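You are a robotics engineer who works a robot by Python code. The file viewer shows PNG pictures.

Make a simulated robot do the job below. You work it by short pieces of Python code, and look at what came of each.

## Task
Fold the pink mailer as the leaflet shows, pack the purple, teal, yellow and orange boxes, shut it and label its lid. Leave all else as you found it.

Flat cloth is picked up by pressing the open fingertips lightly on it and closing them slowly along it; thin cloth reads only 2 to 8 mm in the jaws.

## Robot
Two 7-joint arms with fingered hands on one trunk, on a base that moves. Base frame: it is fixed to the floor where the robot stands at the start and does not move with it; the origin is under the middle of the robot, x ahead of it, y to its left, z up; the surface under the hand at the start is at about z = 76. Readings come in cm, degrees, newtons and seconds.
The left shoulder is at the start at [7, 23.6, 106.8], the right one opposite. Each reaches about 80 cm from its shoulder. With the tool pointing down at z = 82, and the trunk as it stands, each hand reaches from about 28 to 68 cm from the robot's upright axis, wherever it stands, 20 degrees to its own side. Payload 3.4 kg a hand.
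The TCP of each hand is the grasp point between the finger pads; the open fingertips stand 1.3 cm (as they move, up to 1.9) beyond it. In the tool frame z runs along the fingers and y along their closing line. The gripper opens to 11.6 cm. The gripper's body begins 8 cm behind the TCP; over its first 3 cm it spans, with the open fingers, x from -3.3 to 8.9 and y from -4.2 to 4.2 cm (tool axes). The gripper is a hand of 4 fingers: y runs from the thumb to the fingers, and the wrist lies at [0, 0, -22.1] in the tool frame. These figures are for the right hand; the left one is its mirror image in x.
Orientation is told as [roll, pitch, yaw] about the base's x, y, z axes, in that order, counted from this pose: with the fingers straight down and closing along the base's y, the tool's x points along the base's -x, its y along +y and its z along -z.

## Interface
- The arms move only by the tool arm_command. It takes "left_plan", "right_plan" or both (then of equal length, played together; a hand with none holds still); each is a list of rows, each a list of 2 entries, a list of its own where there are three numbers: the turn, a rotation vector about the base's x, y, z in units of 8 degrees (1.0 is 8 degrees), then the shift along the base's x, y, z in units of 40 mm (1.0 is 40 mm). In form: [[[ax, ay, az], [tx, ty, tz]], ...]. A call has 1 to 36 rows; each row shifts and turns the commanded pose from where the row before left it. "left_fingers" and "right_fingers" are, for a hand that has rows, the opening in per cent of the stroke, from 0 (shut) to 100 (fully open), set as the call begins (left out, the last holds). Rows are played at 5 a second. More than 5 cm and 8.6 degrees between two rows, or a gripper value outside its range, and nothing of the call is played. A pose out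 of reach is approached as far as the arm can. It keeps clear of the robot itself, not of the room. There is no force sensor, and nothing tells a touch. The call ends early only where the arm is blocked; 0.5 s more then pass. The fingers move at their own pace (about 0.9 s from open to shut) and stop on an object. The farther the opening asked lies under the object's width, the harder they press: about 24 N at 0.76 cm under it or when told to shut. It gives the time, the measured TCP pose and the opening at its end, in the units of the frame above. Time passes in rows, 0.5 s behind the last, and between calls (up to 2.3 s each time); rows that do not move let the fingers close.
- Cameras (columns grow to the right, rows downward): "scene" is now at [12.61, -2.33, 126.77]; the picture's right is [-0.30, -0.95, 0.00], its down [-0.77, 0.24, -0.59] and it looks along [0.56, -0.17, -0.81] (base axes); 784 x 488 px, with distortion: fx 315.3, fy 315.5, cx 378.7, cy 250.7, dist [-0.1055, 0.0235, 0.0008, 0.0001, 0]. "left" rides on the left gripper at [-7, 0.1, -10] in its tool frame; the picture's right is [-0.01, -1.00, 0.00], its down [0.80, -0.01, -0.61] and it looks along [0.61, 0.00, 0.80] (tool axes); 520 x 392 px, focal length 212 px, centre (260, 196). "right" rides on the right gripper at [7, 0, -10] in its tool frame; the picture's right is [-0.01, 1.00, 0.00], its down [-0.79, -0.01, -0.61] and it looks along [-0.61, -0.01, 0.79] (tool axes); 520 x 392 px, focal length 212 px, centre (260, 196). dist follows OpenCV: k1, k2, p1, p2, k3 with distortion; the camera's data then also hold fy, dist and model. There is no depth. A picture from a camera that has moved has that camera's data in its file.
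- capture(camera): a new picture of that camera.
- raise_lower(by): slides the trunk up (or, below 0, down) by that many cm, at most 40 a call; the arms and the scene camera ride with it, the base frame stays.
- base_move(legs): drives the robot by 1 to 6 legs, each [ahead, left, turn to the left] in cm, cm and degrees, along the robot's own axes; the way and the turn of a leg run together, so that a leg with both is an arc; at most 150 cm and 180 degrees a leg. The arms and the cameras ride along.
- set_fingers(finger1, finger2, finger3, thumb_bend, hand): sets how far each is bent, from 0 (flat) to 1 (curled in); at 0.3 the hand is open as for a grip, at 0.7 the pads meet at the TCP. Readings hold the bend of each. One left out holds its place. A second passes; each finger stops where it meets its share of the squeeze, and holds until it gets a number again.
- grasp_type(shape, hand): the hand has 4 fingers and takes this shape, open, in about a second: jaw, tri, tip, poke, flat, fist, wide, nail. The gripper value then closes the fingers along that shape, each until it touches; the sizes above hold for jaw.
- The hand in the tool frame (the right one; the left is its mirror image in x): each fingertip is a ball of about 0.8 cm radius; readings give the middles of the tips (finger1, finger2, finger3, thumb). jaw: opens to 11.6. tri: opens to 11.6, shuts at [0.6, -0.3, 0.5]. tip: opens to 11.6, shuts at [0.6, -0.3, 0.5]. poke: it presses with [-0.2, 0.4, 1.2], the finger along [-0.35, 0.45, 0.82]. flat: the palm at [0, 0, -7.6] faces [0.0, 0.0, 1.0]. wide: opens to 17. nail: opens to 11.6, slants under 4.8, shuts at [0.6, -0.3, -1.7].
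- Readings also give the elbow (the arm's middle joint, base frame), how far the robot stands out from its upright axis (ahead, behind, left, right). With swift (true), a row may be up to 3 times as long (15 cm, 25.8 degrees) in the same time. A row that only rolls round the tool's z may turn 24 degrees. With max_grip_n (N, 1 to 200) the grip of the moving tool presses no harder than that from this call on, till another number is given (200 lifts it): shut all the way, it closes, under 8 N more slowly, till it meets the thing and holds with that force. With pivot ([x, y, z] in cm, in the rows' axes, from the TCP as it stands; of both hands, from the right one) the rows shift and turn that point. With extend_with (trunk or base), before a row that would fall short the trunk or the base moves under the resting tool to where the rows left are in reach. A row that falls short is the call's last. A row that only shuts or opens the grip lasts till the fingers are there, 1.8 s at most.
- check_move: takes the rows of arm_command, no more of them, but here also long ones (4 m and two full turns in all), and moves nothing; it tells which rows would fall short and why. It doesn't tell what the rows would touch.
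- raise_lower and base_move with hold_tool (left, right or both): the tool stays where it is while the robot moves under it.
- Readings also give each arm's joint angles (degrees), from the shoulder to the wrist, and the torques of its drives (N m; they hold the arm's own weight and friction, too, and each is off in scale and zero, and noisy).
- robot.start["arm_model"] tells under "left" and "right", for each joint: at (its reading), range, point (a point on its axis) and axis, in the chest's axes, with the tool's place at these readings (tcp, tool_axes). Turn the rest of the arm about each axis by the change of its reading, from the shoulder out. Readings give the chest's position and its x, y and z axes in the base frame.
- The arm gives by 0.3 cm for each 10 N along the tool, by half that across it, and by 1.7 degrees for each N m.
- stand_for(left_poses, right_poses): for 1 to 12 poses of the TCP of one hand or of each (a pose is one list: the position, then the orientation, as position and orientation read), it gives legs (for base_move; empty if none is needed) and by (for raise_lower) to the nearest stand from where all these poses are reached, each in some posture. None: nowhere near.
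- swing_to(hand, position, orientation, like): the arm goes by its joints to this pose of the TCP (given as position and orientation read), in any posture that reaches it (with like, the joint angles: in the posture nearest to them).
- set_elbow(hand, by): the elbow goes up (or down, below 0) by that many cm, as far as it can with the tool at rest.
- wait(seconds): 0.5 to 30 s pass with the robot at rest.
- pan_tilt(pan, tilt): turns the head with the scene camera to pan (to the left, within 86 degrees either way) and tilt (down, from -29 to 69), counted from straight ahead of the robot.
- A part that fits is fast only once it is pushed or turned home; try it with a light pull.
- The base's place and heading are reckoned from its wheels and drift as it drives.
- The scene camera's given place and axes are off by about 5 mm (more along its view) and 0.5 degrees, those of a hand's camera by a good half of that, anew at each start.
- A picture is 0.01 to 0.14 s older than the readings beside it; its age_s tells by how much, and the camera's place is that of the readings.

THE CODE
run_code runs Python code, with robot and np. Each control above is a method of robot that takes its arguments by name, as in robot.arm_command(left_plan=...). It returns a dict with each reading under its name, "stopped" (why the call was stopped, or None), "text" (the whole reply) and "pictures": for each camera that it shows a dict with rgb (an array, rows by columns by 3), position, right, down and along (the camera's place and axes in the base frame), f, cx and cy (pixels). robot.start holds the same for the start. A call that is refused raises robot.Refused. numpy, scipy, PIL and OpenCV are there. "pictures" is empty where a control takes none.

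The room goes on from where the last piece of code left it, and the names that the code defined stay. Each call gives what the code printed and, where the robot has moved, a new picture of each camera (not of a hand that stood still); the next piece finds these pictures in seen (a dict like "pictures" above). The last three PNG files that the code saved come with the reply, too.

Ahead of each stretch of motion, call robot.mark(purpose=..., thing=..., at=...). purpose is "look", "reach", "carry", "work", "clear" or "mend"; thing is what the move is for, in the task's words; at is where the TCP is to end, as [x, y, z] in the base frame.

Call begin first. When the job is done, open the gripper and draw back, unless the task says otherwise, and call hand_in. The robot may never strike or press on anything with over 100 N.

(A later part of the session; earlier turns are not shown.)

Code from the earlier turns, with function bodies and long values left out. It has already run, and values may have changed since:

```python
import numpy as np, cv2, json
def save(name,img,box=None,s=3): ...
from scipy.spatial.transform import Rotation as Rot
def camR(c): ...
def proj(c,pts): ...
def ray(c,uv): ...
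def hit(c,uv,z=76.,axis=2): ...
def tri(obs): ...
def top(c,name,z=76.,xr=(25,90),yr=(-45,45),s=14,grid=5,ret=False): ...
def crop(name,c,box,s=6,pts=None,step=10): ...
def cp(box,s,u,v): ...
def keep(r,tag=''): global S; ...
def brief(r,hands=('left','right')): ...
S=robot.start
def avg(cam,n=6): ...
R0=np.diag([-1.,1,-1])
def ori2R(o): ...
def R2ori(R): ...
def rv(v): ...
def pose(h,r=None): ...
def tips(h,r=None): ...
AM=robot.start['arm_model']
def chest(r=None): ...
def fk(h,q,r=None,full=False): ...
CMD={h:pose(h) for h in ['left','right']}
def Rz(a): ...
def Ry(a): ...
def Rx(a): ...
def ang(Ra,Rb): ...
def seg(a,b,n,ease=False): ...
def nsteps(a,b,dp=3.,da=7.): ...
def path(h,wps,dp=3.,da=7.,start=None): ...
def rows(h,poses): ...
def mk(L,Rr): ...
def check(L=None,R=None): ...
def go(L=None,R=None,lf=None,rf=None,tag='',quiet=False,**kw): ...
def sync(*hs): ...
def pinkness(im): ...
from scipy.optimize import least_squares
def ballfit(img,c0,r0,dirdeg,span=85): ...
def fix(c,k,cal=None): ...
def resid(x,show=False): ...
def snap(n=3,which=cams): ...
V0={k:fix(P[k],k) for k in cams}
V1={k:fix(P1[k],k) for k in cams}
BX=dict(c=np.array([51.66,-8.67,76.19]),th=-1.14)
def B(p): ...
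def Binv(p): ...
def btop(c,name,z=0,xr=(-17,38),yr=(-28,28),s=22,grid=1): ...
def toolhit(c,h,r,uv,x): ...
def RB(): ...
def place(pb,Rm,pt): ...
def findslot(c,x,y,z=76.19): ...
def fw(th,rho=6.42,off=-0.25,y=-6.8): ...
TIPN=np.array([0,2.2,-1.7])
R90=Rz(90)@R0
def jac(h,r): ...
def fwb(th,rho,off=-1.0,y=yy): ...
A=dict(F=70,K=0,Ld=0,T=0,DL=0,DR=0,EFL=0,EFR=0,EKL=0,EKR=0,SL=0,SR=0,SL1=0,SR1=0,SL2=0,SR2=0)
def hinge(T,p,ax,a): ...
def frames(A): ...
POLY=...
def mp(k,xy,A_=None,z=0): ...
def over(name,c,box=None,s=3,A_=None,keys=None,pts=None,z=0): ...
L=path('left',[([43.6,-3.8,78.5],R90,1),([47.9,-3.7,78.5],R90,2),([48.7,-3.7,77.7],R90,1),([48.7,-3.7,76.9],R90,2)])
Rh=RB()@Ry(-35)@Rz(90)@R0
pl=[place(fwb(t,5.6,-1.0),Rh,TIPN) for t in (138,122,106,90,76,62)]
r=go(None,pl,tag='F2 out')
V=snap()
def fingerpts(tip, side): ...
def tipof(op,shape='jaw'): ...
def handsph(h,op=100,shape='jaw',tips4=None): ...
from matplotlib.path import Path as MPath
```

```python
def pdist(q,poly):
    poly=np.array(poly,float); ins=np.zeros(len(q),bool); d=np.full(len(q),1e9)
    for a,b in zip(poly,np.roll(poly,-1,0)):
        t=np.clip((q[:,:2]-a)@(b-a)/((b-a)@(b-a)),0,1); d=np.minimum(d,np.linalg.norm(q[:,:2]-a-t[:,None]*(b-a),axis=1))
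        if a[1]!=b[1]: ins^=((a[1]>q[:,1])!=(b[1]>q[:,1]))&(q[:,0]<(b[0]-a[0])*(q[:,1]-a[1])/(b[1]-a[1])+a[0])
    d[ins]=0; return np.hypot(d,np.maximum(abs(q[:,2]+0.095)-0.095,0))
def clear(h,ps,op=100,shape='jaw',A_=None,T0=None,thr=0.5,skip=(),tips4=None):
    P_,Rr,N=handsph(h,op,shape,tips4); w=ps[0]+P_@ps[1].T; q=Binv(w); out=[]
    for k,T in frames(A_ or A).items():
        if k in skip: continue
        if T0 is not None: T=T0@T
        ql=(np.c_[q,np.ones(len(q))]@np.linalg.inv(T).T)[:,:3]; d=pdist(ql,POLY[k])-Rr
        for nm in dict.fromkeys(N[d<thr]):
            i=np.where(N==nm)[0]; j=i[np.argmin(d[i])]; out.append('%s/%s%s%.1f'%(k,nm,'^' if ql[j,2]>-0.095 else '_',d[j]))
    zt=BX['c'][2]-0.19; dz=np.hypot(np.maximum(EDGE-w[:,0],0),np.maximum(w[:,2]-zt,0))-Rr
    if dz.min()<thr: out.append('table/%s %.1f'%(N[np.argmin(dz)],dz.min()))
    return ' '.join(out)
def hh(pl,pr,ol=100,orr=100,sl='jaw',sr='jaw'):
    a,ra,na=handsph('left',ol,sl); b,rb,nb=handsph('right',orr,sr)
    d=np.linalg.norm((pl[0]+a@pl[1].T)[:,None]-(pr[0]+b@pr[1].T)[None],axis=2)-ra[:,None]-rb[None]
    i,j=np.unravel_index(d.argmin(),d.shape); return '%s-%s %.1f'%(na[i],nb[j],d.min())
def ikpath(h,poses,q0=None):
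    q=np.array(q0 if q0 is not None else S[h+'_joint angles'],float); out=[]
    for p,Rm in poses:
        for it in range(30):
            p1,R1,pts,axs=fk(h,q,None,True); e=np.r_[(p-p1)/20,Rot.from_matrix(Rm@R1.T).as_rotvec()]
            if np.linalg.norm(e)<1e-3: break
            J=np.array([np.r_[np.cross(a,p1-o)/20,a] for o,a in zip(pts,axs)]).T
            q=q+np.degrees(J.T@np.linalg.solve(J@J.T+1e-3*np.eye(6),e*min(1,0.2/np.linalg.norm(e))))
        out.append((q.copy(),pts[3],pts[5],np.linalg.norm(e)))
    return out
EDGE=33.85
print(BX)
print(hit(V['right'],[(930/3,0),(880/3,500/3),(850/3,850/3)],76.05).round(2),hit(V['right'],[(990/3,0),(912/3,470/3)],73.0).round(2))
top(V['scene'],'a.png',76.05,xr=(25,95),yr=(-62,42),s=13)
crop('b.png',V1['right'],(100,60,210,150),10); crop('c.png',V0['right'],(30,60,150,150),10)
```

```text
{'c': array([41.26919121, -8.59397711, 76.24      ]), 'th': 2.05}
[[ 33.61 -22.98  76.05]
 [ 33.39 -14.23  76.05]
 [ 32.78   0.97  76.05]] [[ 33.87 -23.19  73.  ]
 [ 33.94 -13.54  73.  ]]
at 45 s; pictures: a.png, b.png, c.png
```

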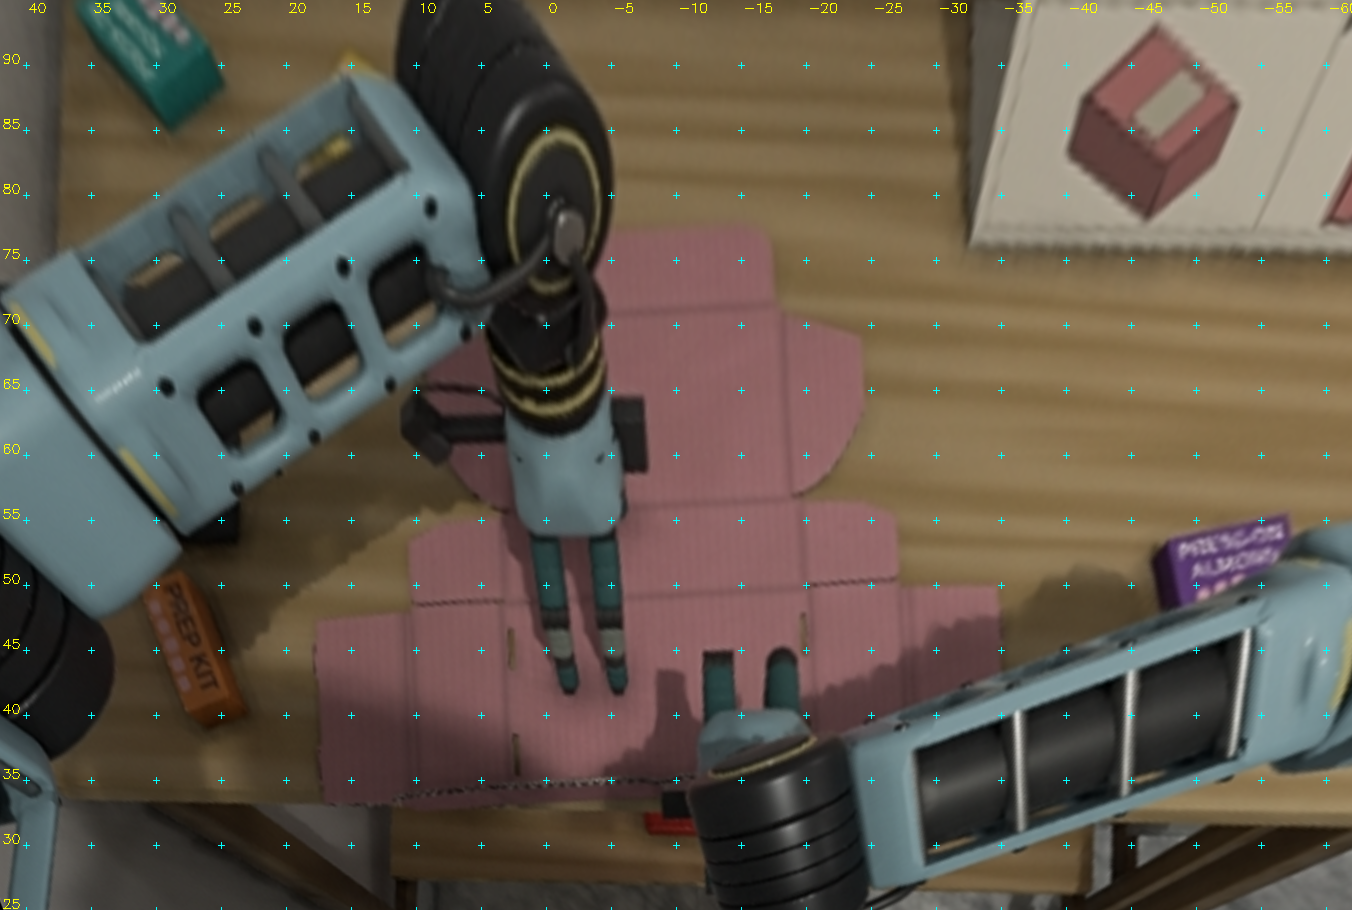

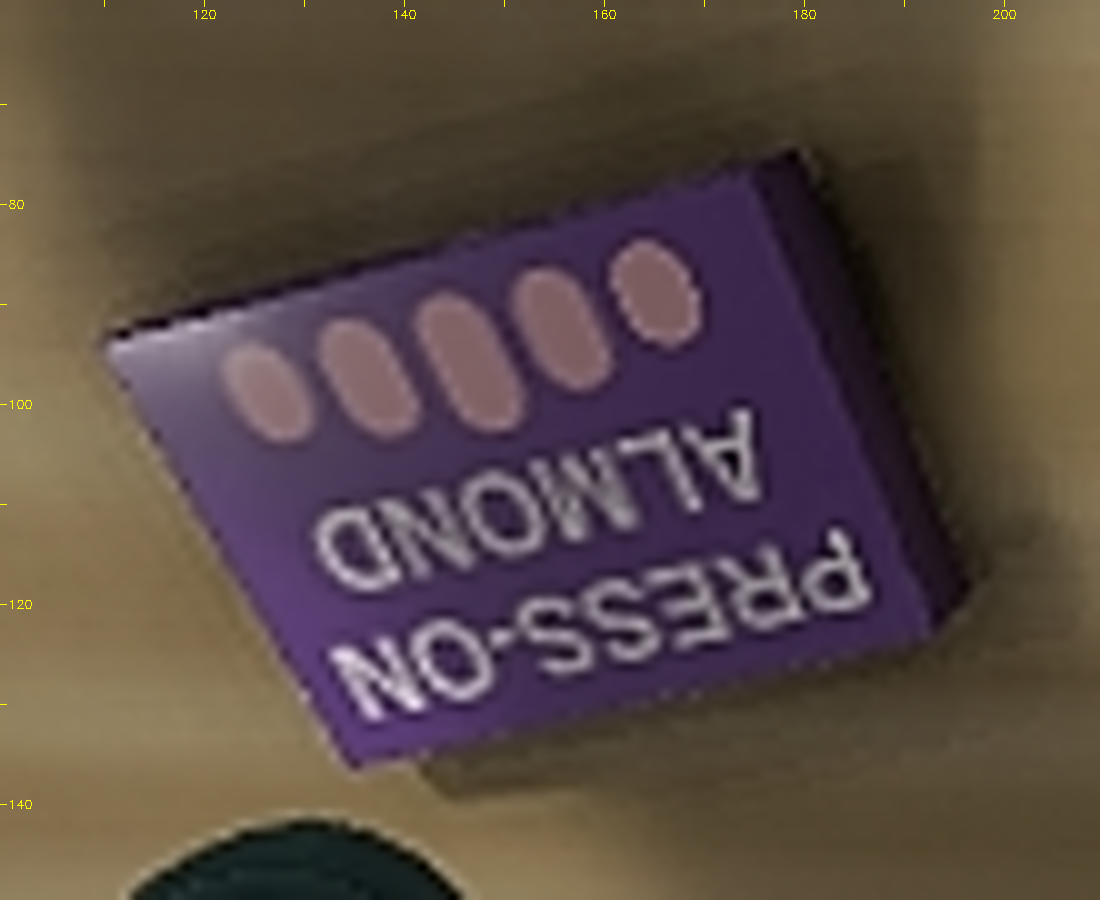

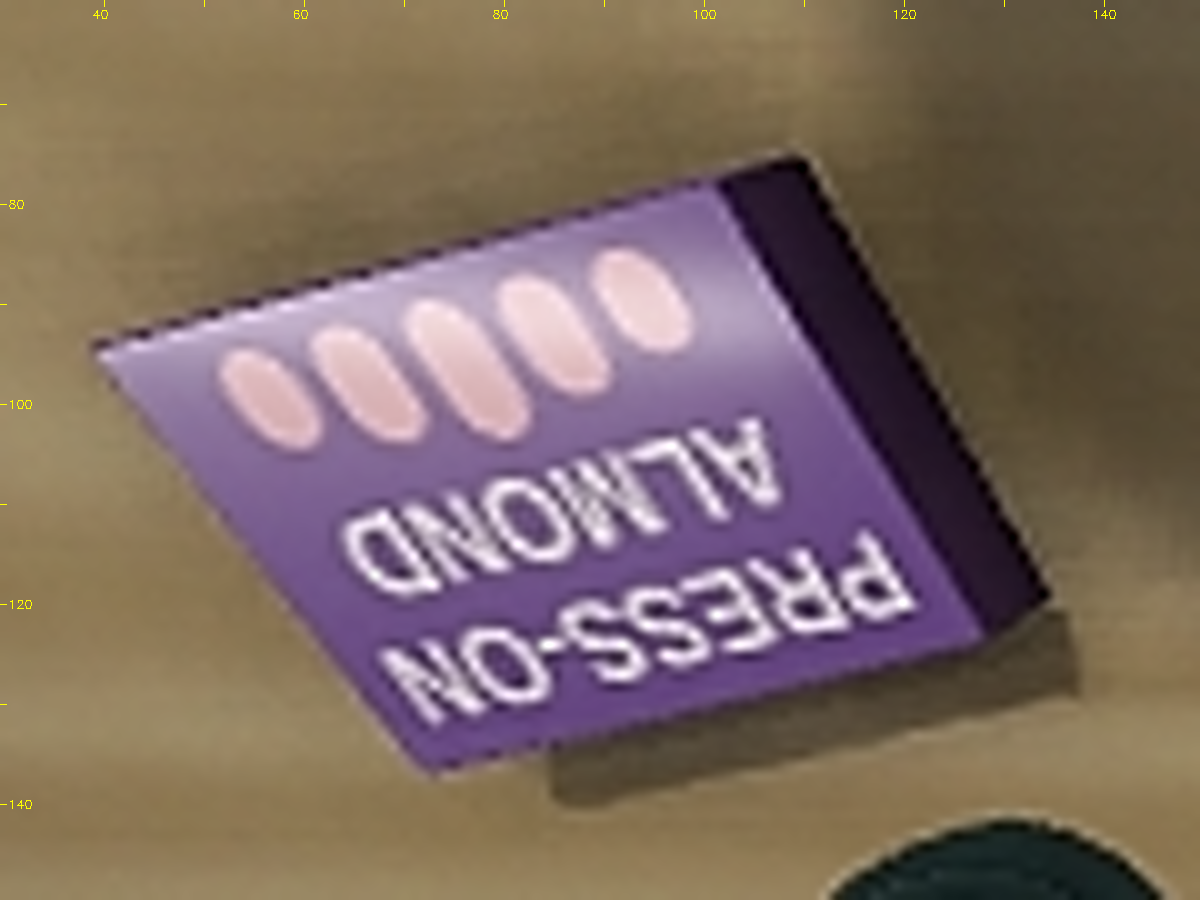

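```python
PUR=[]
for a,b in [((105,345),(92,355)),((748,170),(716,182)),((935,635),(985,636)),((352,770),(430,776)),((800,147),(803,153)),((975,590),(1052,595))]:
    p,e=tri([(V1['right'],cp((100,60),10,*a)),(V0['right'],cp((30,60),10,*b))]); PUR.append(p); print(p.round(2),np.round(e,1))
print([round(float(np.linalg.norm(PUR[i]-PUR[(i+1)%4])),2) for i in range(4)])
BX['c']=B([0.05,-0.15,0]); BXold=dict(c=BX['c'].copy(),th=BX['th'])
BXnew=dict(c=np.array([38.15,-8.75,76.24]),th=-1.0)
# left: drag
pl_b=Binv(CMD['left'][0]); Rl_b=RB().T@CMD['left'][1]
BX.update(BXnew)
dragT=(B(pl_b)+[-0.25,0,0],RB()@Rl_b); print(dragT[0])
FAR=np.array([0,-6.6,0.5])
Rl=RB()@Ry(-5)@Rz(90)@R0
ss=place([-6.6,-4.5,0.8],Rl,FAR)
def fork(th,al,be,op,s=8.9,y=-9.6,n=-1.0):
    Rp=Ry(-th); Rm=RB()@Rp@Rz(-be)@Rx(90-al)@Rz(180)@R0
    return place(np.array([7.65,0,0])+Rp@np.array([s,y,n]),Rm,[0,0.8+5.8*op/100,0.5])
fk0=fork(0,20,15,35,y=-21,n=1.6)
Rr=path('right',[(CMD['right'][0]+[-1.2,-0.5,3.6],None,1),(CMD['right'][0]+[-0.5,-4,8],None,2)]) 
Rr+=seg(Rr[-1],(fk0[0]+[-1,-2,4],fk0[1]),14)
print(ang(Rr[2][1],fk0[1]))
BX.update(BXold)
for p_ in Rr: print(p_[0].round(1),clear('right',p_,25,'nail'),'|',hh(CMD['left'],p_,100,25,'jaw','nail'))
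BX.update(BXnew)
K=[fork(th,al,be,35) for th,al,be in [(14,14,13),(30,8,8),(50,2,0),(70,-3,-6),(90,-8,-12),(110,-13,-14),(133,-17,-12)]]
for o in ikpath('right',Rr+[fk0]+path('right',K,start=fk0))[::3]: print(o[0].round(0),o[1].round(0),o[2].round(0),round(o[3],3))
BX.update(BXold)
```

```text
[ 47.99 -55.68  78.67] [0.1 0. ]
[ 46.28 -47.5   78.01] [0.1 0.1]
[ 51.85 -46.38  77.99] [0.4 0.4]
[ 53.69 -55.05  78.02] [0.1 0. ]
[ 46.24 -47.4   76.25] [0.4 0.4]
[ 51.79 -46.21  76.35] [0.2 0.2]
[8.38, 5.68, 8.86, 5.77]
[45.53330422 -4.10747957 76.9       ]
78.96519453069699
[ 31.9 -15.2  84.2]  | palm-f3prox 12.2
[ 32.2 -16.9  86.4]  | wrist-f3prox 12.7
[ 32.6 -18.7  88.6]  | wrist-f3prox 13.1
[ 34.1 -19.6  88.3]  | wrist-f3prox 13.1
[ 35.6 -20.5  88. ]  | wrist-f3prox 13.2
[ 37.1 -21.4  87.7]  | wrist-f3prox 13.5
[ 38.6 -22.4  87.5]  | wrist-f3prox 13.9
[ 40.1 -23.3  87.2]  | wrist-f3prox 14.4
[ 41.5 -24.2  86.9]  | block-f3tip 14.8
[ 43.  -25.1  86.6]  | block-f3tip 15.2
[ 44.5 -26.   86.3]  | block-f3tip 15.8
[ 46.  -27.   86.1]  | block-f3tip 16.5
[ 47.5 -27.9  85.8]  | block-f3tip 17.4
[ 49.  -28.8  85.5]  | block-f3tip 18.4
[ 50.5 -29.7  85.2]  | block-f3tip 19.5
[ 52.  -30.6  84.9]  | block-f3tip 20.7
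[ 53.5 -31.6  84.7]  | block-f3tip 22.0
[  85.   33.  -97.  142. -134.   97.  106.] [ 27. -45. 104.] [ 19. -16. 102.] 0.0
[  89.   52.  -92.  148. -130.   88.   91.] [ 21. -52. 107.] [ 21. -22. 106.] 0.0
[  86.   72.  -95.  145. -136.   58.   66.] [ 13. -58. 106.] [ 25. -29. 103.] 0.0
[  85.   80.  -99.  132. -117.   29.   29.] [ 10. -59. 106.] [ 30. -37. 100.] 0.0
[ 80.  76. -97. 110. -48.  24. -53.] [ 11. -58. 105.] [ 37. -44.  97.] 0.0
[ 69.  63. -85.  80. -23.  50. -90.] [ 16. -56. 102.] [ 45. -50.  93.] 0.0
[  62.   49.  -82.   63.  -19.   56. -106.] [ 20. -51.  98.] [ 48. -47.  87.] 0.0
[  56.   43.  -77.   68.  -16.   47. -120.] [ 21. -49.  95.] [ 48. -39.  84.] 0.0
[  51.   41.  -70.   65.  -15.   57. -139.] [ 20. -49.  94.] [ 48. -40.  83.] 0.0
[  52.   40.  -68.   63.  -18.   66. -152.] [ 21. -48.  94.] [ 49. -41.  84.] 0.0
[  52.   42.  -66.   65.  -21.   71. -164.] [ 21. -49.  94.] [ 49. -41.  86.] 0.0
[  52.   45.  -65.   71.  -27.   71. -176.] [ 20. -50.  95.] [ 48. -41.  88.] 0.0
[  51.   51.  -64.   83.  -34.   68. -189.] [ 18. -52.  96.] [ 46. -41.  90.] 0.0
[  47.   56.  -62.   92.  -39.   63. -203.] [ 16. -54.  96.] [ 43. -40.  91.] 0.0
[  41.   60.  -60.   99.  -42.   58. -220.] [ 14. -55.  96.] [ 40. -40.  90.] 0.0
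at 45 s; pictures: none, as the robot has not moved
```

```python
def fork(th,al,be,op,s=8.4,y=-9.7,n=-1.0):
    Rp=Ry(-th); Rm=RB()@Rp@Rz(-be)@Rx(90-al)@R0
    return place(np.array([7.65,0,0])+Rp@np.array([s,y,n]),Rm,[0,-(0.8+5.8*op/100),0.5])
BX.update(BXnew)
fk0=fork(0,20,12,35,y=-21.5,n=1.6)
a=(CMD['right'][0]+[-0.6,-0.8,4.0],Ry(5)@CMD['right'][1]); b=(CMD['right'][0]+[1.5,-3.5,6.2],Rx(4)@Ry(11)@CMD['right'][1])
Rr=[a,b]+seg(b,(fk0[0]+[-0.5,-2,3],fk0[1]),17)
print(ang(b[1],fk0[1]))
BX.update(BXold)
for p_ in Rr: print(p_[0].round(1),clear('right',p_,25,'nail'),'|',hh(CMD['left'],p_,100,25,'jaw','nail'))
BX.update(BXnew)
KS=[(14,16,10),(30,10,6),(50,4,0),(70,-3,-6),(90,-9,-11),(110,-14,-13),(122,-16,-12),(134,-18,-11)]
hold=place([-1.0,-3.5,0.8],RB()@Ry(-10)@Rz(90)@R0,FAR)
for th,al,be in KS:
    op=35 if th<60 else 15
    p_=fork(th,al,be,op); A2=dict(A,K=th)
    print(th,p_[0].round(1),clear('right',p_,op,A_=A2,thr=0.6),'|L',clear('left',hold,100,A_=A2,skip=['base']),'|',hh(hold,p_,100,op))
K=[fork(th,al,be,35) for th,al,be in KS]
allp=Rr+[fk0]+path('right',K,start=fk0)
for o in ikpath('right',allp)[::4]: print(o[0].round(0),o[1].round(0),o[2].round(0),round(o[3],3))
check(None,Rr[::2]+[fk0]+K)
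BX.update(BXold)
```

```text
128.24409581155342
[ 32.5 -15.5  84.6]  | palm-f3prox 11.4
[ 34.6 -18.2  86.8]  | wrist-f3prox 11.3
[ 35.7 -19.   86.6]  | wrist-f3prox 11.7
[ 36.8 -19.8  86.4]  | block-f3prox 12.3
[ 37.9 -20.6  86.2]  | block-f3mid 12.7
[ 39.  -21.4  86.1]  | block-f3tip 13.0
[ 40.1 -22.3  85.9]  | block-f3tip 13.5
[ 41.2 -23.1  85.7]  | block-f2tip 13.8
[ 42.4 -23.9  85.5]  | block-f2tip 13.9
[ 43.5 -24.7  85.3]  | block-f2tip 14.2
[ 44.6 -25.5  85.1]  | block-f2tip 14.8
[ 45.7 -26.3  85. ]  | block-f2tip 15.5
[ 46.8 -27.2  84.8]  | block-f2tip 16.4
[ 47.9 -28.   84.6]  | block-f2tip 17.5
[ 49.  -28.8  84.4]  | block-f2tip 18.7
[ 50.1 -29.6  84.2]  | block-f1tip 19.9
[ 51.2 -30.4  84. ]  | block-f1tip 20.7
[ 52.3 -31.2  83.9]  | block-f1tip 21.6
[ 53.4 -32.   83.7]  | block-f1tip 22.6
14 [ 53.4 -18.4  80.1] K/thmid_0.1 K/thtip_0.0 Ld/f3mid_0.1 Ld/f3tip_0.0 Ld/thmid_0.2 Ld/thtip_0.1 DR/f3prox_0.2 DR/f3mid_0.1 DR/f3tip_0.3 DR/thmid_0.4 EKR/thprox^-1.2 EKR/thmid_0.1 EKR/palm^0.2 table/thprox -1.0 |L table/f3tip 0.2 | f3tip-cam 12.3
30 [ 52.  -18.7  82.1] K/thmid_0.2 K/thtip_0.0 Ld/f3mid_0.2 Ld/f3tip_0.0 Ld/thmid_0.2 Ld/thtip_0.1 DR/f3prox_0.3 DR/f3mid_0.2 DR/f3tip_0.4 DR/thmid_0.5 EKR/thprox_-1.3 EKR/thmid_0.4 EKR/palm^-0.7 table/thprox 0.4 |L table/f3tip 0.2 | f3tip-f1tip 12.5
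50 [ 49.6 -19.   83.9] K/thmid_0.3 K/thtip_0.0 Ld/f3mid_0.3 Ld/f3tip_0.0 Ld/thmid_0.3 Ld/thtip_0.1 DR/f3mid_0.3 DR/thmid_0.4 EKR/thprox_-0.1 EKR/thmid_0.5 EKR/palm_0.1 |L table/f3tip 0.2 | f3mid-f1tip 10.6
70 [ 47.9 -19.2  84.4] K/thmid_0.5 K/thtip_0.1 Ld/f3mid_0.5 Ld/f3tip_0.1 Ld/thmid_0.5 Ld/thtip_0.1 DR/thmid_0.5 DR/thtip_0.5 |L table/f3tip 0.2 | f3mid-f1tip 10.0
90 [ 45.  -19.3  84.8] K/thmid_0.6 K/thtip_0.1 Ld/f3mid_0.6 Ld/f3tip_0.1 Ld/thmid_0.6 Ld/thtip_0.1 DR/thmid_0.6 DR/thtip_0.4 |L table/f3tip 0.2 | f3mid-f1tip 8.2
110 [ 42.2 -19.4  84.2] K/thtip_0.1 Ld/f3tip_0.1 Ld/thtip_0.2 DR/thtip_0.4 |L table/f3tip 0.2 | f3prox-f2tip 6.2
122 [ 40.7 -19.4  83.3] K/thtip_0.1 Ld/f3tip_0.1 Ld/thtip_0.2 DR/thtip_0.5 |L T/wrist^-0.7 table/f3tip 0.2 | f3prox-f2tip 4.6
134 [ 39.3 -19.4  82.1] K/thtip_0.2 Ld/f3tip_0.2 Ld/thtip_0.2 DR/thtip_0.5 |L Ld/neck^-1.0 T/neck^-3.6 T/wrist_-3.5 table/f3tip 0.2 | f3prox-f2tip 3.6
[  86.   35.  -94.  139. -127.   94.  101.] [ 26. -46. 105.] [ 21. -16. 104.] 0.001
[  83.   56.  -82.  127. -101.   76.   87.] [ 20. -54. 105.] [ 33. -26. 107.] 0.0
[ 76.  61. -78. 109. -80.  68.  82.] [ 18. -55. 104.] [ 40. -35. 105.] 0.0
[ 69.  60. -74.  89. -59.  66.  79.] [ 18. -55. 102.] [ 46. -43. 100.] 0.0
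[ 62.  55. -70.  69. -40.  68.  81.] [ 19. -53.  99.] [ 48. -50.  94.] 0.0
[ 55.  47. -68.  61. -31.  62.  79.] [ 20. -51.  96.] [ 49. -48.  87.] 0.0
[ 48.  41. -63.  68. -30.  52.  62.] [ 20. -49.  93.] [ 48. -40.  85.] 0.0
[ 45.  40. -56.  66. -29.  63.  39.] [ 19. -48.  92.] [ 48. -41.  84.] 0.0
[ 45.  40. -53.  67. -32.  71.  21.] [ 19. -48.  92.] [ 48. -41.  86.] 0.0
[ 44.  43. -52.  73. -38.  75.   4.] [ 19. -50.  93.] [ 48. -41.  88.] 0.0
[ 40.  50. -50.  87. -46.  71. -15.] [ 16. -52.  93.] [ 44. -41.  90.] 0.0
[ 31.  55. -46.  96. -51.  64. -37.] [ 13. -54.  93.] [ 40. -40.  89.] 0.0
every row is in reach
right fingertips at the last pose, as now bent (base frame): [[38.3, -22.4, 79.1], [35.7, -21.6, 81.8], [39.0, -20.3, 84.6], [41.6, -21.1, 81.9]]
at 45 s; pictures: scene
```

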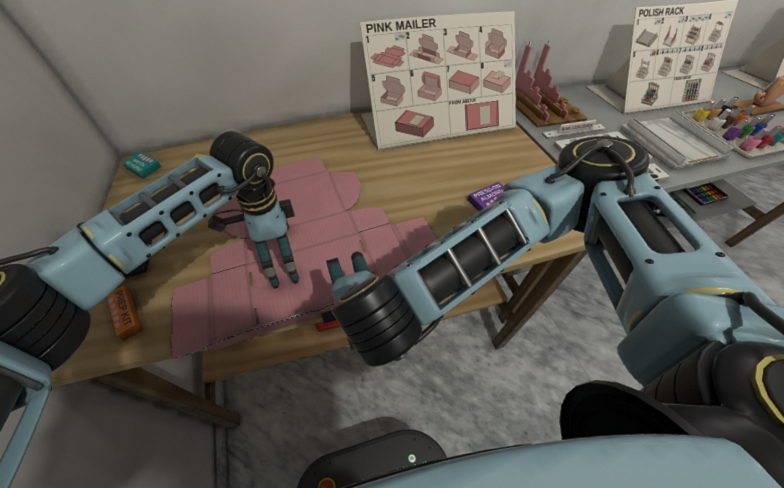

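```python
BX.update(BXnew)
fk0=fork(0,20,10,35,s=9.8,y=-21.5,n=1.6)
a=(CMD['right'][0]+[-0.6,-0.8,4.0],Ry(5)@CMD['right'][1]); b=(CMD['right'][0]+[1.5,-3.5,6.2],Rx(4)@Ry(11)@CMD['right'][1])
Rr=[a,b]+seg(b,(fk0[0]+[-0.5,-2,3],fk0[1]),17)+path('right',[(fk0[0]+[0,-0.5,1.0],fk0[1],3)],start=(fk0[0]+[-0.5,-2,3],fk0[1]))
Rl=RB()@Ry(-5)@Rz(90)@R0
L=[CMD['left']]*2+seg(CMD['left'],dragT,4)+[dragT]
w=lambda x,y,z:place([x,y,z],Rl,FAR)
L+=path('left',[(dragT[0]+[-0.3,0,2.0],None,1),(*w(8,2.5,8.6),3),(*w(-0.5,-1.5,9.0),3),(*w(-5.0,-4.0,6.0),2),(*w(-6.4,-4.5,2.2),2),(*w(-6.6,-4.5,1.0),1),(*w(-6.6,-4.5,0.1),3)],start=dragT)
print(len(L),len(Rr))
for i,p_ in enumerate(L): print(i,p_[0].round(1),clear('left',p_,100,skip=['base','K','Ld']),'|',hh(p_,Rr[min(i,len(Rr)-1)],100,25,'jaw','nail'))
check(L,Rr)
```

```text
22 22
0 [48.7 -3.7 76.9] table/f1tip -0.4 | palm-f3prox 11.4
1 [48.7 -3.7 76.9] table/f1tip -0.4 | wrist-f3prox 11.3
2 [47.9 -3.8 76.9] table/f1tip -0.4 | wrist-f3prox 11.2
3 [47.1 -3.9 76.9] table/f1tip -0.4 | block-f3mid 11.1
4 [46.3 -4.  76.9] table/f1tip -0.4 | block-f3tip 11.0
5 [45.5 -4.1 76.9] table/f1tip -0.4 | block-f3tip 11.2
6 [45.5 -4.1 76.9] table/f1tip -0.4 | block-f2tip 11.5
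7 [45.2 -4.1 78.9]  | block-f2tip 11.6
8 [43.3 -4.8 80.9]  | block-f2prox 10.9
9 [41.5 -5.6 82.8]  | block-f2prox 10.6
10 [39.6 -6.3 84.8]  | block-f2prox 11.8
11 [36.7 -7.6 84.9]  | block-f2prox 13.7
12 [33.9 -8.8 85. ]  | f3prox-f1prox 15.3
13 [ 31.  -10.1  85.2]  | f3prox-f1prox 16.7
14 [ 28.7 -11.3  83.7]  | f3tip-f1tip 18.6
15 [ 26.5 -12.5  82.2]  | f3tip-f1tip 20.8
16 [ 25.8 -12.8  80.3]  | f3tip-f1tip 23.1
17 [ 25.1 -13.   78.4] F/f3prox^-0.0 F/f3mid^0.3 F/thprox^-0.0 F/thmid^0.3 | f3tip-f1tip 25.5
18 [ 24.9 -13.   77.2] F/f3prox^-0.8 F/f3mid^-0.3 F/f3tip^0.4 F/thprox^-0.8 F/thmid^-0.3 F/thtip^0.4 | f3tip-thtip 27.2
19 [ 24.9 -13.   76.9] F/f3prox^-1.0 F/f3mid^-0.4 F/f3tip^0.3 F/thprox^-1.0 F/thmid^-0.4 F/thtip^0.3 | f3tip-thtip 26.9
20 [ 24.9 -13.   76.6] F/f3prox^-1.0 F/f3mid^-0.5 F/f3tip^0.3 F/thprox^-1.0 F/thmid^-0.5 F/thtip^0.3 | f3tip-thtip 26.7
21 [ 24.9 -13.   76.3] F/f3prox^-1.1 F/f3mid^-0.6 F/f3tip^0.2 F/thprox^-1.1 F/thmid^-0.6 F/thtip^0.2 | f3tip-thtip 26.4
every row is in reach
left fingertips at the last pose, as now bent (base frame): [[18.3, -10.9, 75.1], [18.2, -14.7, 75.1], [31.4, -14.9, 76.3], [31.5, -11.1, 76.3]]
right fingertips at the last pose, as now bent (base frame): [[53.4, -31.1, 84.4], [57.1, -31.8, 84.4], [56.8, -33.3, 80.2], [53.1, -32.6, 80.2]]
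at 45 s; pictures: scene
```

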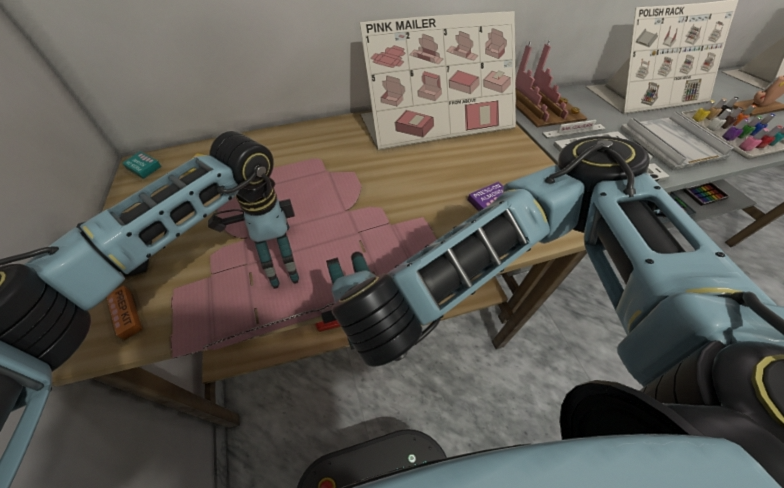

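```python
Rl=RB()@Ry(6)@Rz(90)@R0
L=[CMD['left']]*2+seg(CMD['left'],dragT,5)+[dragT]
L+=path('left',[(dragT[0]+[-0.3,0,2.0],None,1),(*w(8,2.5,8.2),4),(*w(-0.5,-1.5,8.4),4),(*w(-4.6,-4.0,5.5),3),(*w(-5.8,-4.5,2.2),2)],start=dragT)
for i,p_ in enumerate(L+[w(-6.4,-4.5,0.8)]): print(i,p_[0].round(1),clear('left',p_,100,skip=['base','K','Ld']))
robot.mark(purpose='reach',thing='pink mailer back wall',at=[float(v) for v in Rr[-1][0]])
r=go(L,Rr,tag='pre seesaw')
r=keep(robot.grasp_type(shape='jaw',hand='right'),'jaw')
V=snap(); over('a.png',V['right']); over('b.png',V['left']); over('c.png',V['scene'],(130,150,500,400),4)
```

```text
0 [48.7 -3.7 76.9] table/f1tip -0.4
1 [48.7 -3.7 76.9] table/f1tip -0.4
2 [48.1 -3.8 76.9] table/f1tip -0.4
3 [47.4 -3.9 76.9] table/f1tip -0.4
4 [46.8 -3.9 76.9] table/f1tip -0.4
5 [46.2 -4.  76.9] table/f1tip -0.4
6 [45.5 -4.1 76.9] table/f1tip -0.4
7 [45.5 -4.1 76.9] table/f1tip -0.4
8 [45.2 -4.1 78.9] 
9 [43.8 -4.6 80.6] 
10 [42.5 -5.2 82.3] 
11 [41.1 -5.7 83.9] 
12 [39.7 -6.3 85.6] 
13 [37.5 -7.2 85.7] 
14 [35.4 -8.2 85.7] 
15 [33.3 -9.2 85.8] 
16 [ 31.1 -10.1  85.8] 
17 [ 29.7 -10.9  84.9] 
18 [ 28.4 -11.7  83.9] 
19 [ 27.  -12.6  82.9] 
20 [ 26.4 -12.8  81.3] 
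21 [ 25.8 -13.   79.6] 
22 [ 25.2 -13.   78.2] F/f3prox^0.5 F/thprox^0.5
left p [ 25.77 -12.98  79.59] ori [6.2, 0.0, 89.0] err [ 0.01  0.05 -0.04] [0.  0.2 0. ] open 11.53 elb [28.88, 17.44, 100.34] q [75.6, 12.1, -87.8, 110.1, -97.6, 93.2, 96.6]
right p [ 55.38 -30.64  81.75] ori [69.9, 0.1, -10.9] err [ 0.06 -0.08  0.08] [-0.1  0.1  0.1] open 2.89 elb [21.75, -49.42, 97.19] q [60.1, 43.5, -67.1, 48.4, -34.4, 73.1, 81.9]
at 51 s; pictures: scene, right, left, a.png, b.png, c.png
```

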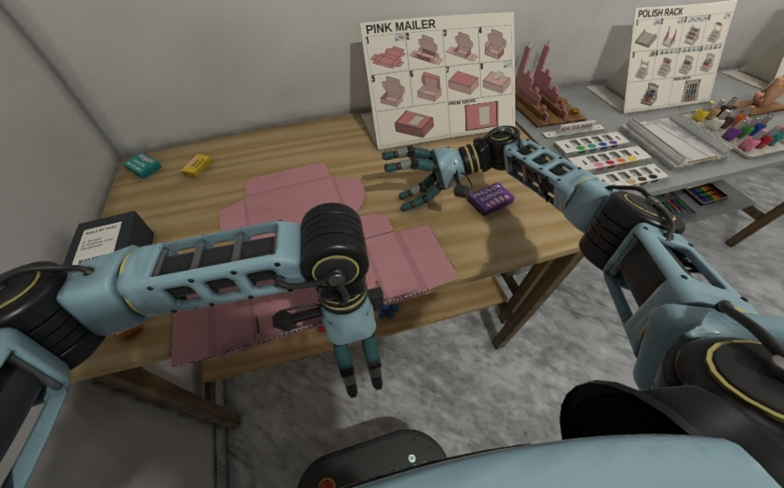

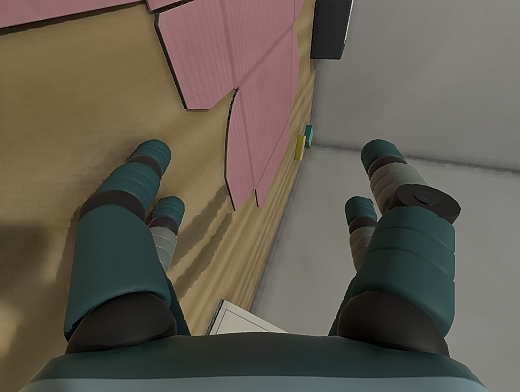

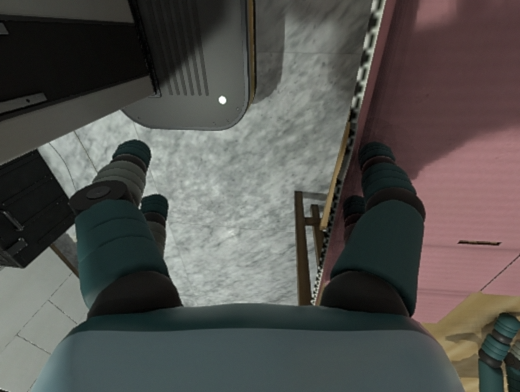

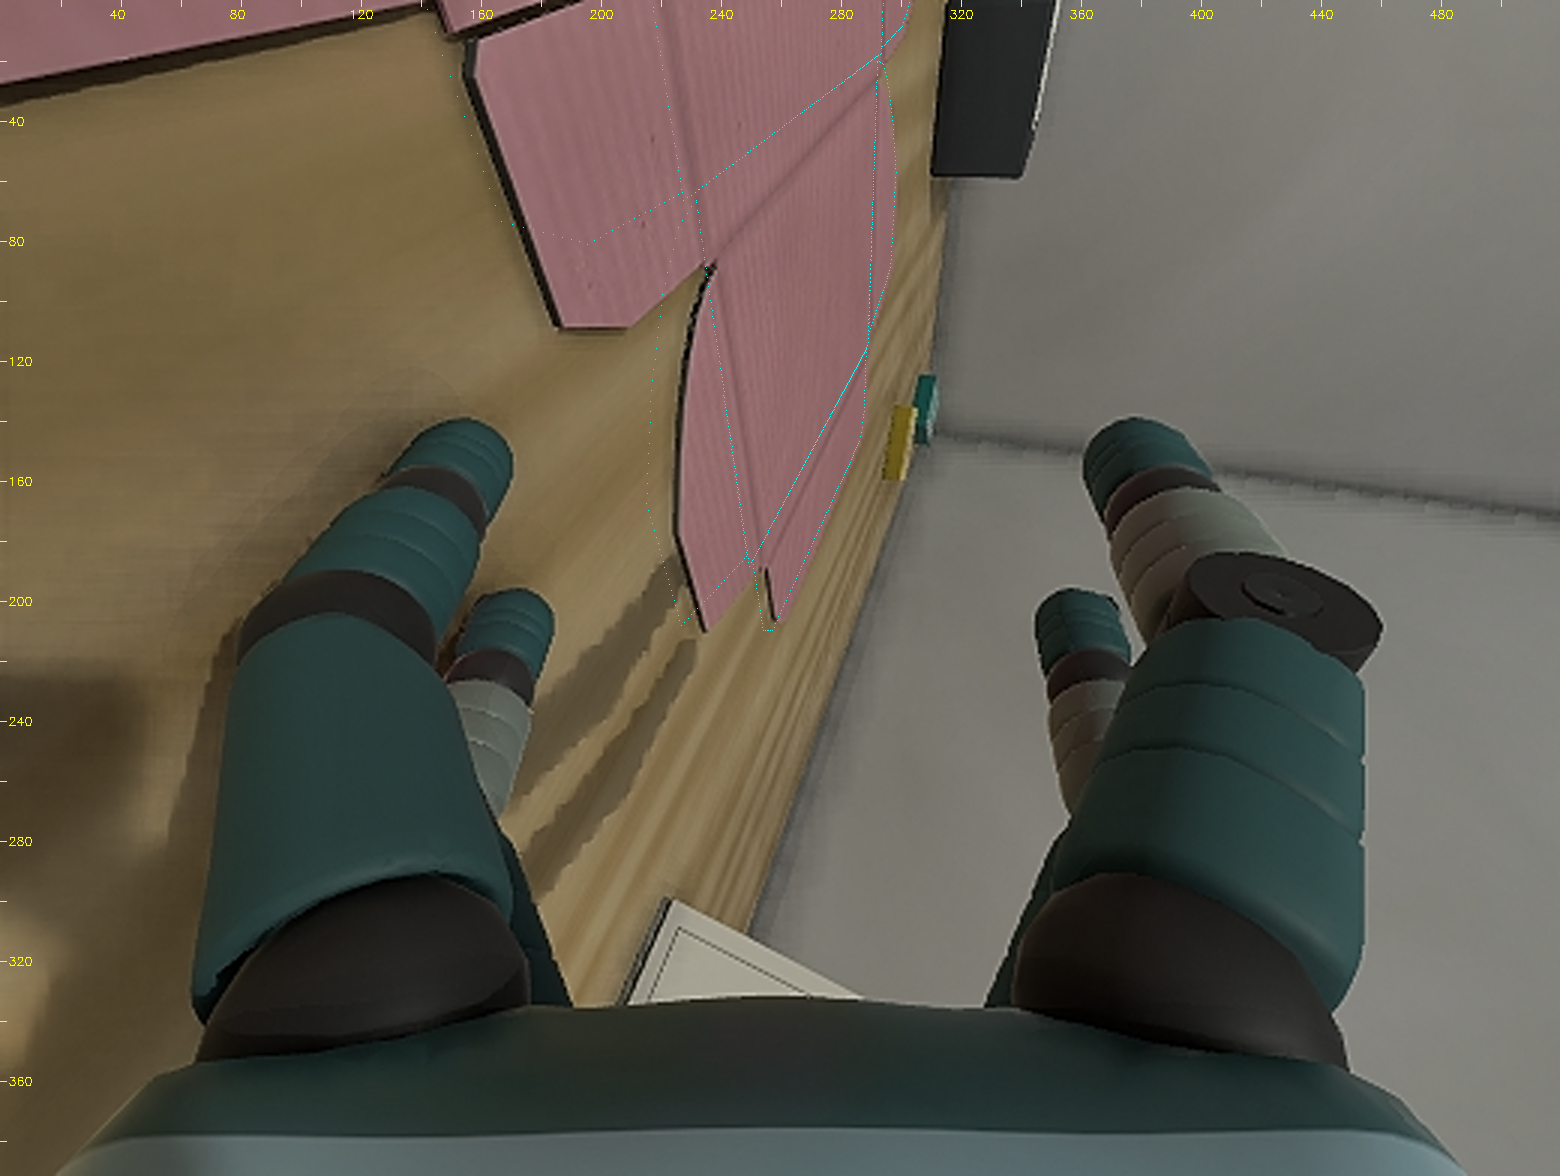

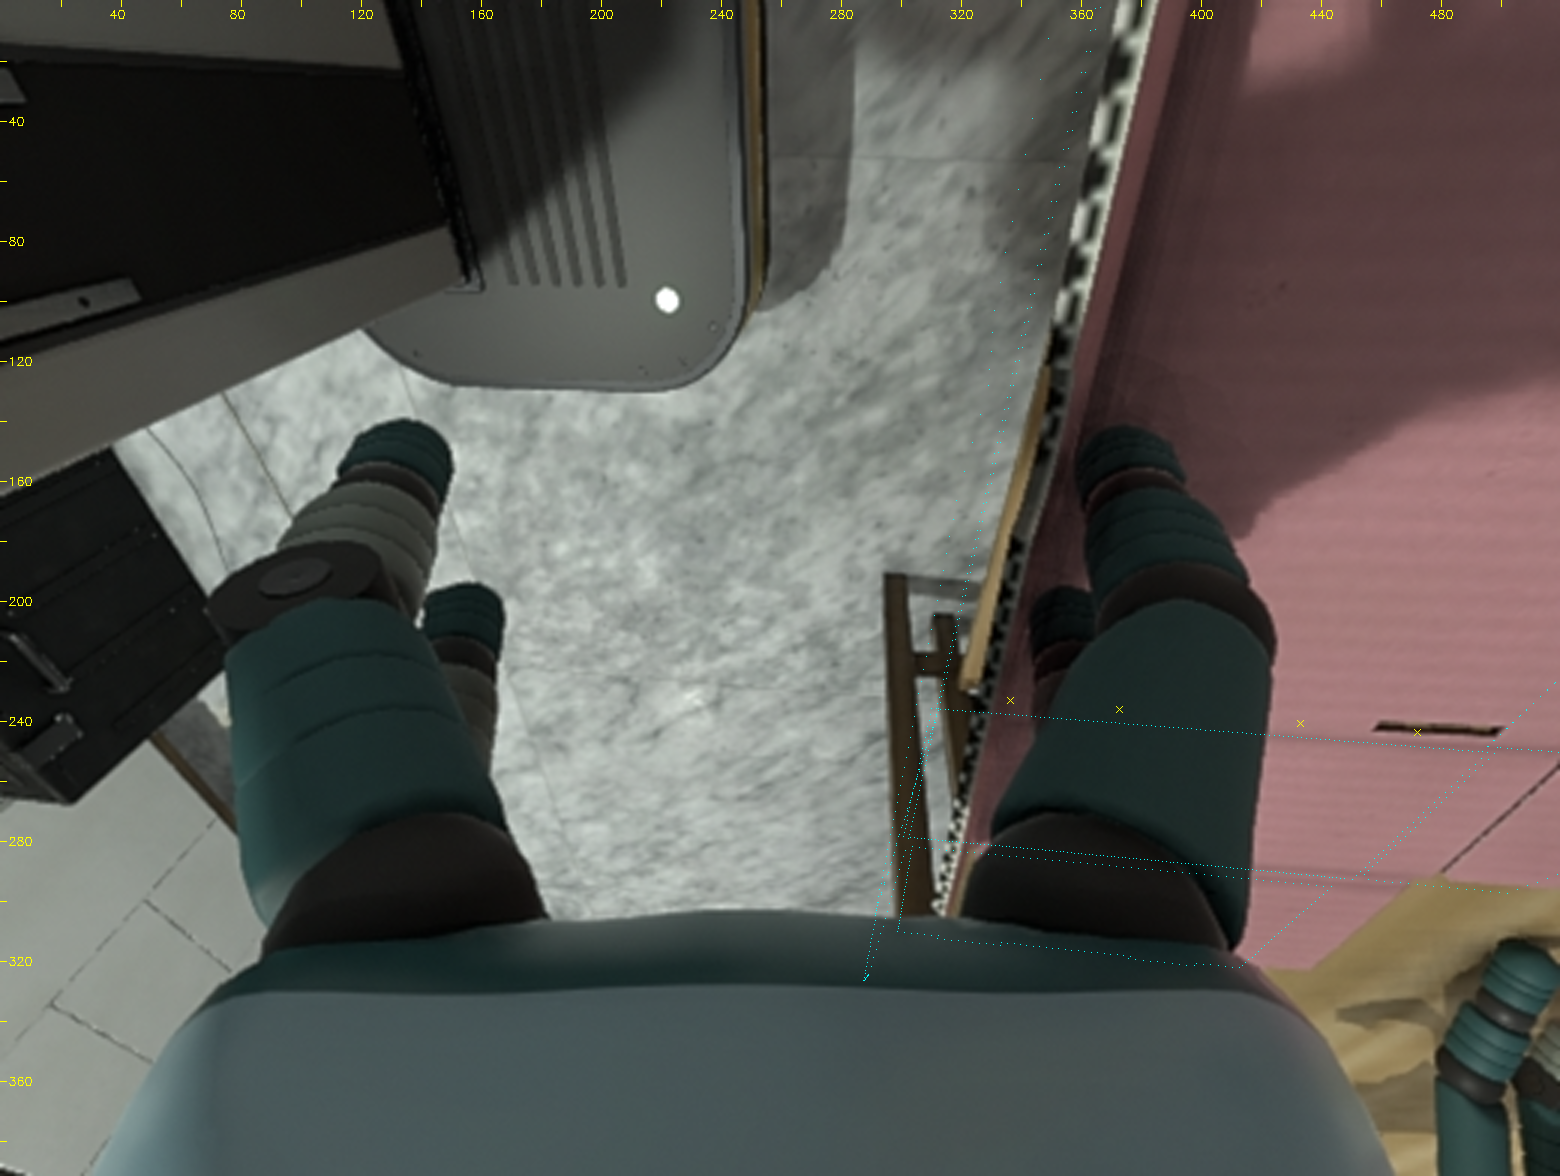

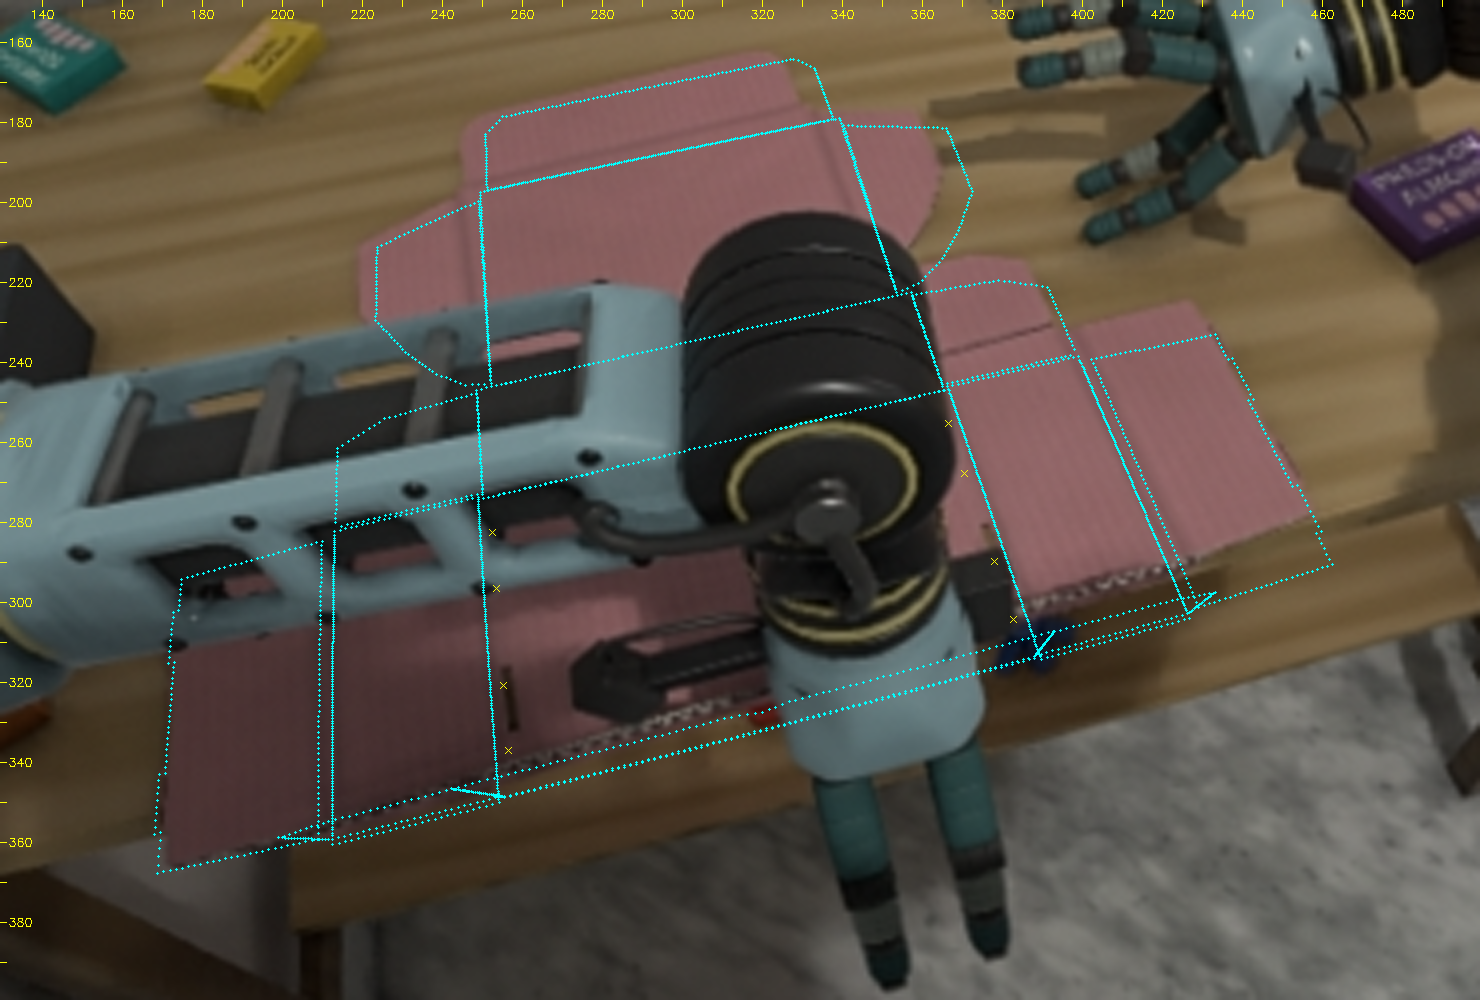

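```python
def fit(obs,free=(),pose_=True,tilt=False,show=True):
    c0=BX['c'].copy(); th0=BX['th']; x0=[c0[0],c0[1],th0]+[A[k] for k in free]
    def res(x):
        A2=dict(A); A2.update(dict(zip(free,x[3:]))); out=[]
        for c,uv,k,xy in obs:
            z=xy[2] if len(xy)>2 else 0
            p=mp(k,xy[:2],A2,z)[0]; w=np.array([x[0],x[1],c0[2]])+Rz(x[2])@p
            out+=list(proj(c,w)[0]-uv)
        out+=list((np.array(x[:3])-x0[:3])*(0.01 if pose_ else 100)); out+=list((np.array(x[3:])-x0[3:])*0.003)
        return np.array(out)
    s_=least_squares(res,x0,loss='soft_l1'); x=s_.x
    BX['c']=np.array([x[0],x[1],c0[2]]); BX['th']=x[2]; A.update(dict(zip(free,x[3:])))
    if show: print('pose',x[:3].round(2),{k:round(float(A[k]),1) for k in free},'res',np.linalg.norm(res(x)[:2*len(obs)].reshape(-1,2),axis=1).round(1))
def sc(box,s): return lambda u,v: cp(box,s,u,v)
s4=sc((130,150),4); h3=sc((0,0),3)
fit([(V['scene'],s4(1190,300),'SR2',(7.15,-26.1)),(V['scene'],s4(160,865),'SL2',(-7.15,26.1)),(V['scene'],s4(508,667),'base',(-2.5,11.2)),(V['scene'],s4(515,733),'base',(-5.6,11.2)),
(V['right'],h3(565,327),'EKR',(12.8,-18.7)),(V['right'],h3(630,327),'EKR',(14.0,-16.3)),(V['right'],h3(707,633),'DR',(26.7,-16.8)),(V['left'],h3(1378,726),'base',(2.5,-11.2)),(V['left'],h3(1503,731),'base',(5.6,-11.2))])
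print(Binv(tips('left')).round(2),Binv(tips('right')).round(2),S['right_joint torques'],S['right_position'],S['right_fingertips'])
print('edge in blank x at y=0,-11,11:',[Binv([33.9+0.019*dy,-8.6+dy,76.2])[0].round(2) for dy in (0,-11,11)])
over('b.png',V['left']); over('c.png',V['scene'],(130,150,500,400),4)
```

```text
pose [39.56 -8.73  1.98] {} res [0.9 1.8 1.  0.8 0.8 0.4 0.4 0.6 0.6]
[[-20.53  -1.25   3.64]
 [-20.82  -5.2    3.67]
 [ -7.66  -5.85   2.27]
 [ -7.41  -2.15   2.2 ]] [[ 13.56 -19.3   11.92]
 [ 17.28 -20.16  11.99]
 [ 16.39 -23.98   0.63]
 [ 12.79 -23.01   0.58]] [3.51, 2.97, -1.11, 1.54, -2.2, -0.13, -0.01] [55.17, -30.53, 82.36] [[1.92, 6.37, 0.51], [-1.9, 6.42, 0.48], [-1.87, -5.59, 0.7], [1.86, -5.59, 0.85]]
edge in blank x at y=0,-11,11: [np.float64(-5.65), np.float64(-6.24), np.float64(-5.07)]
at 51 s; pictures: b.png, c.png
```

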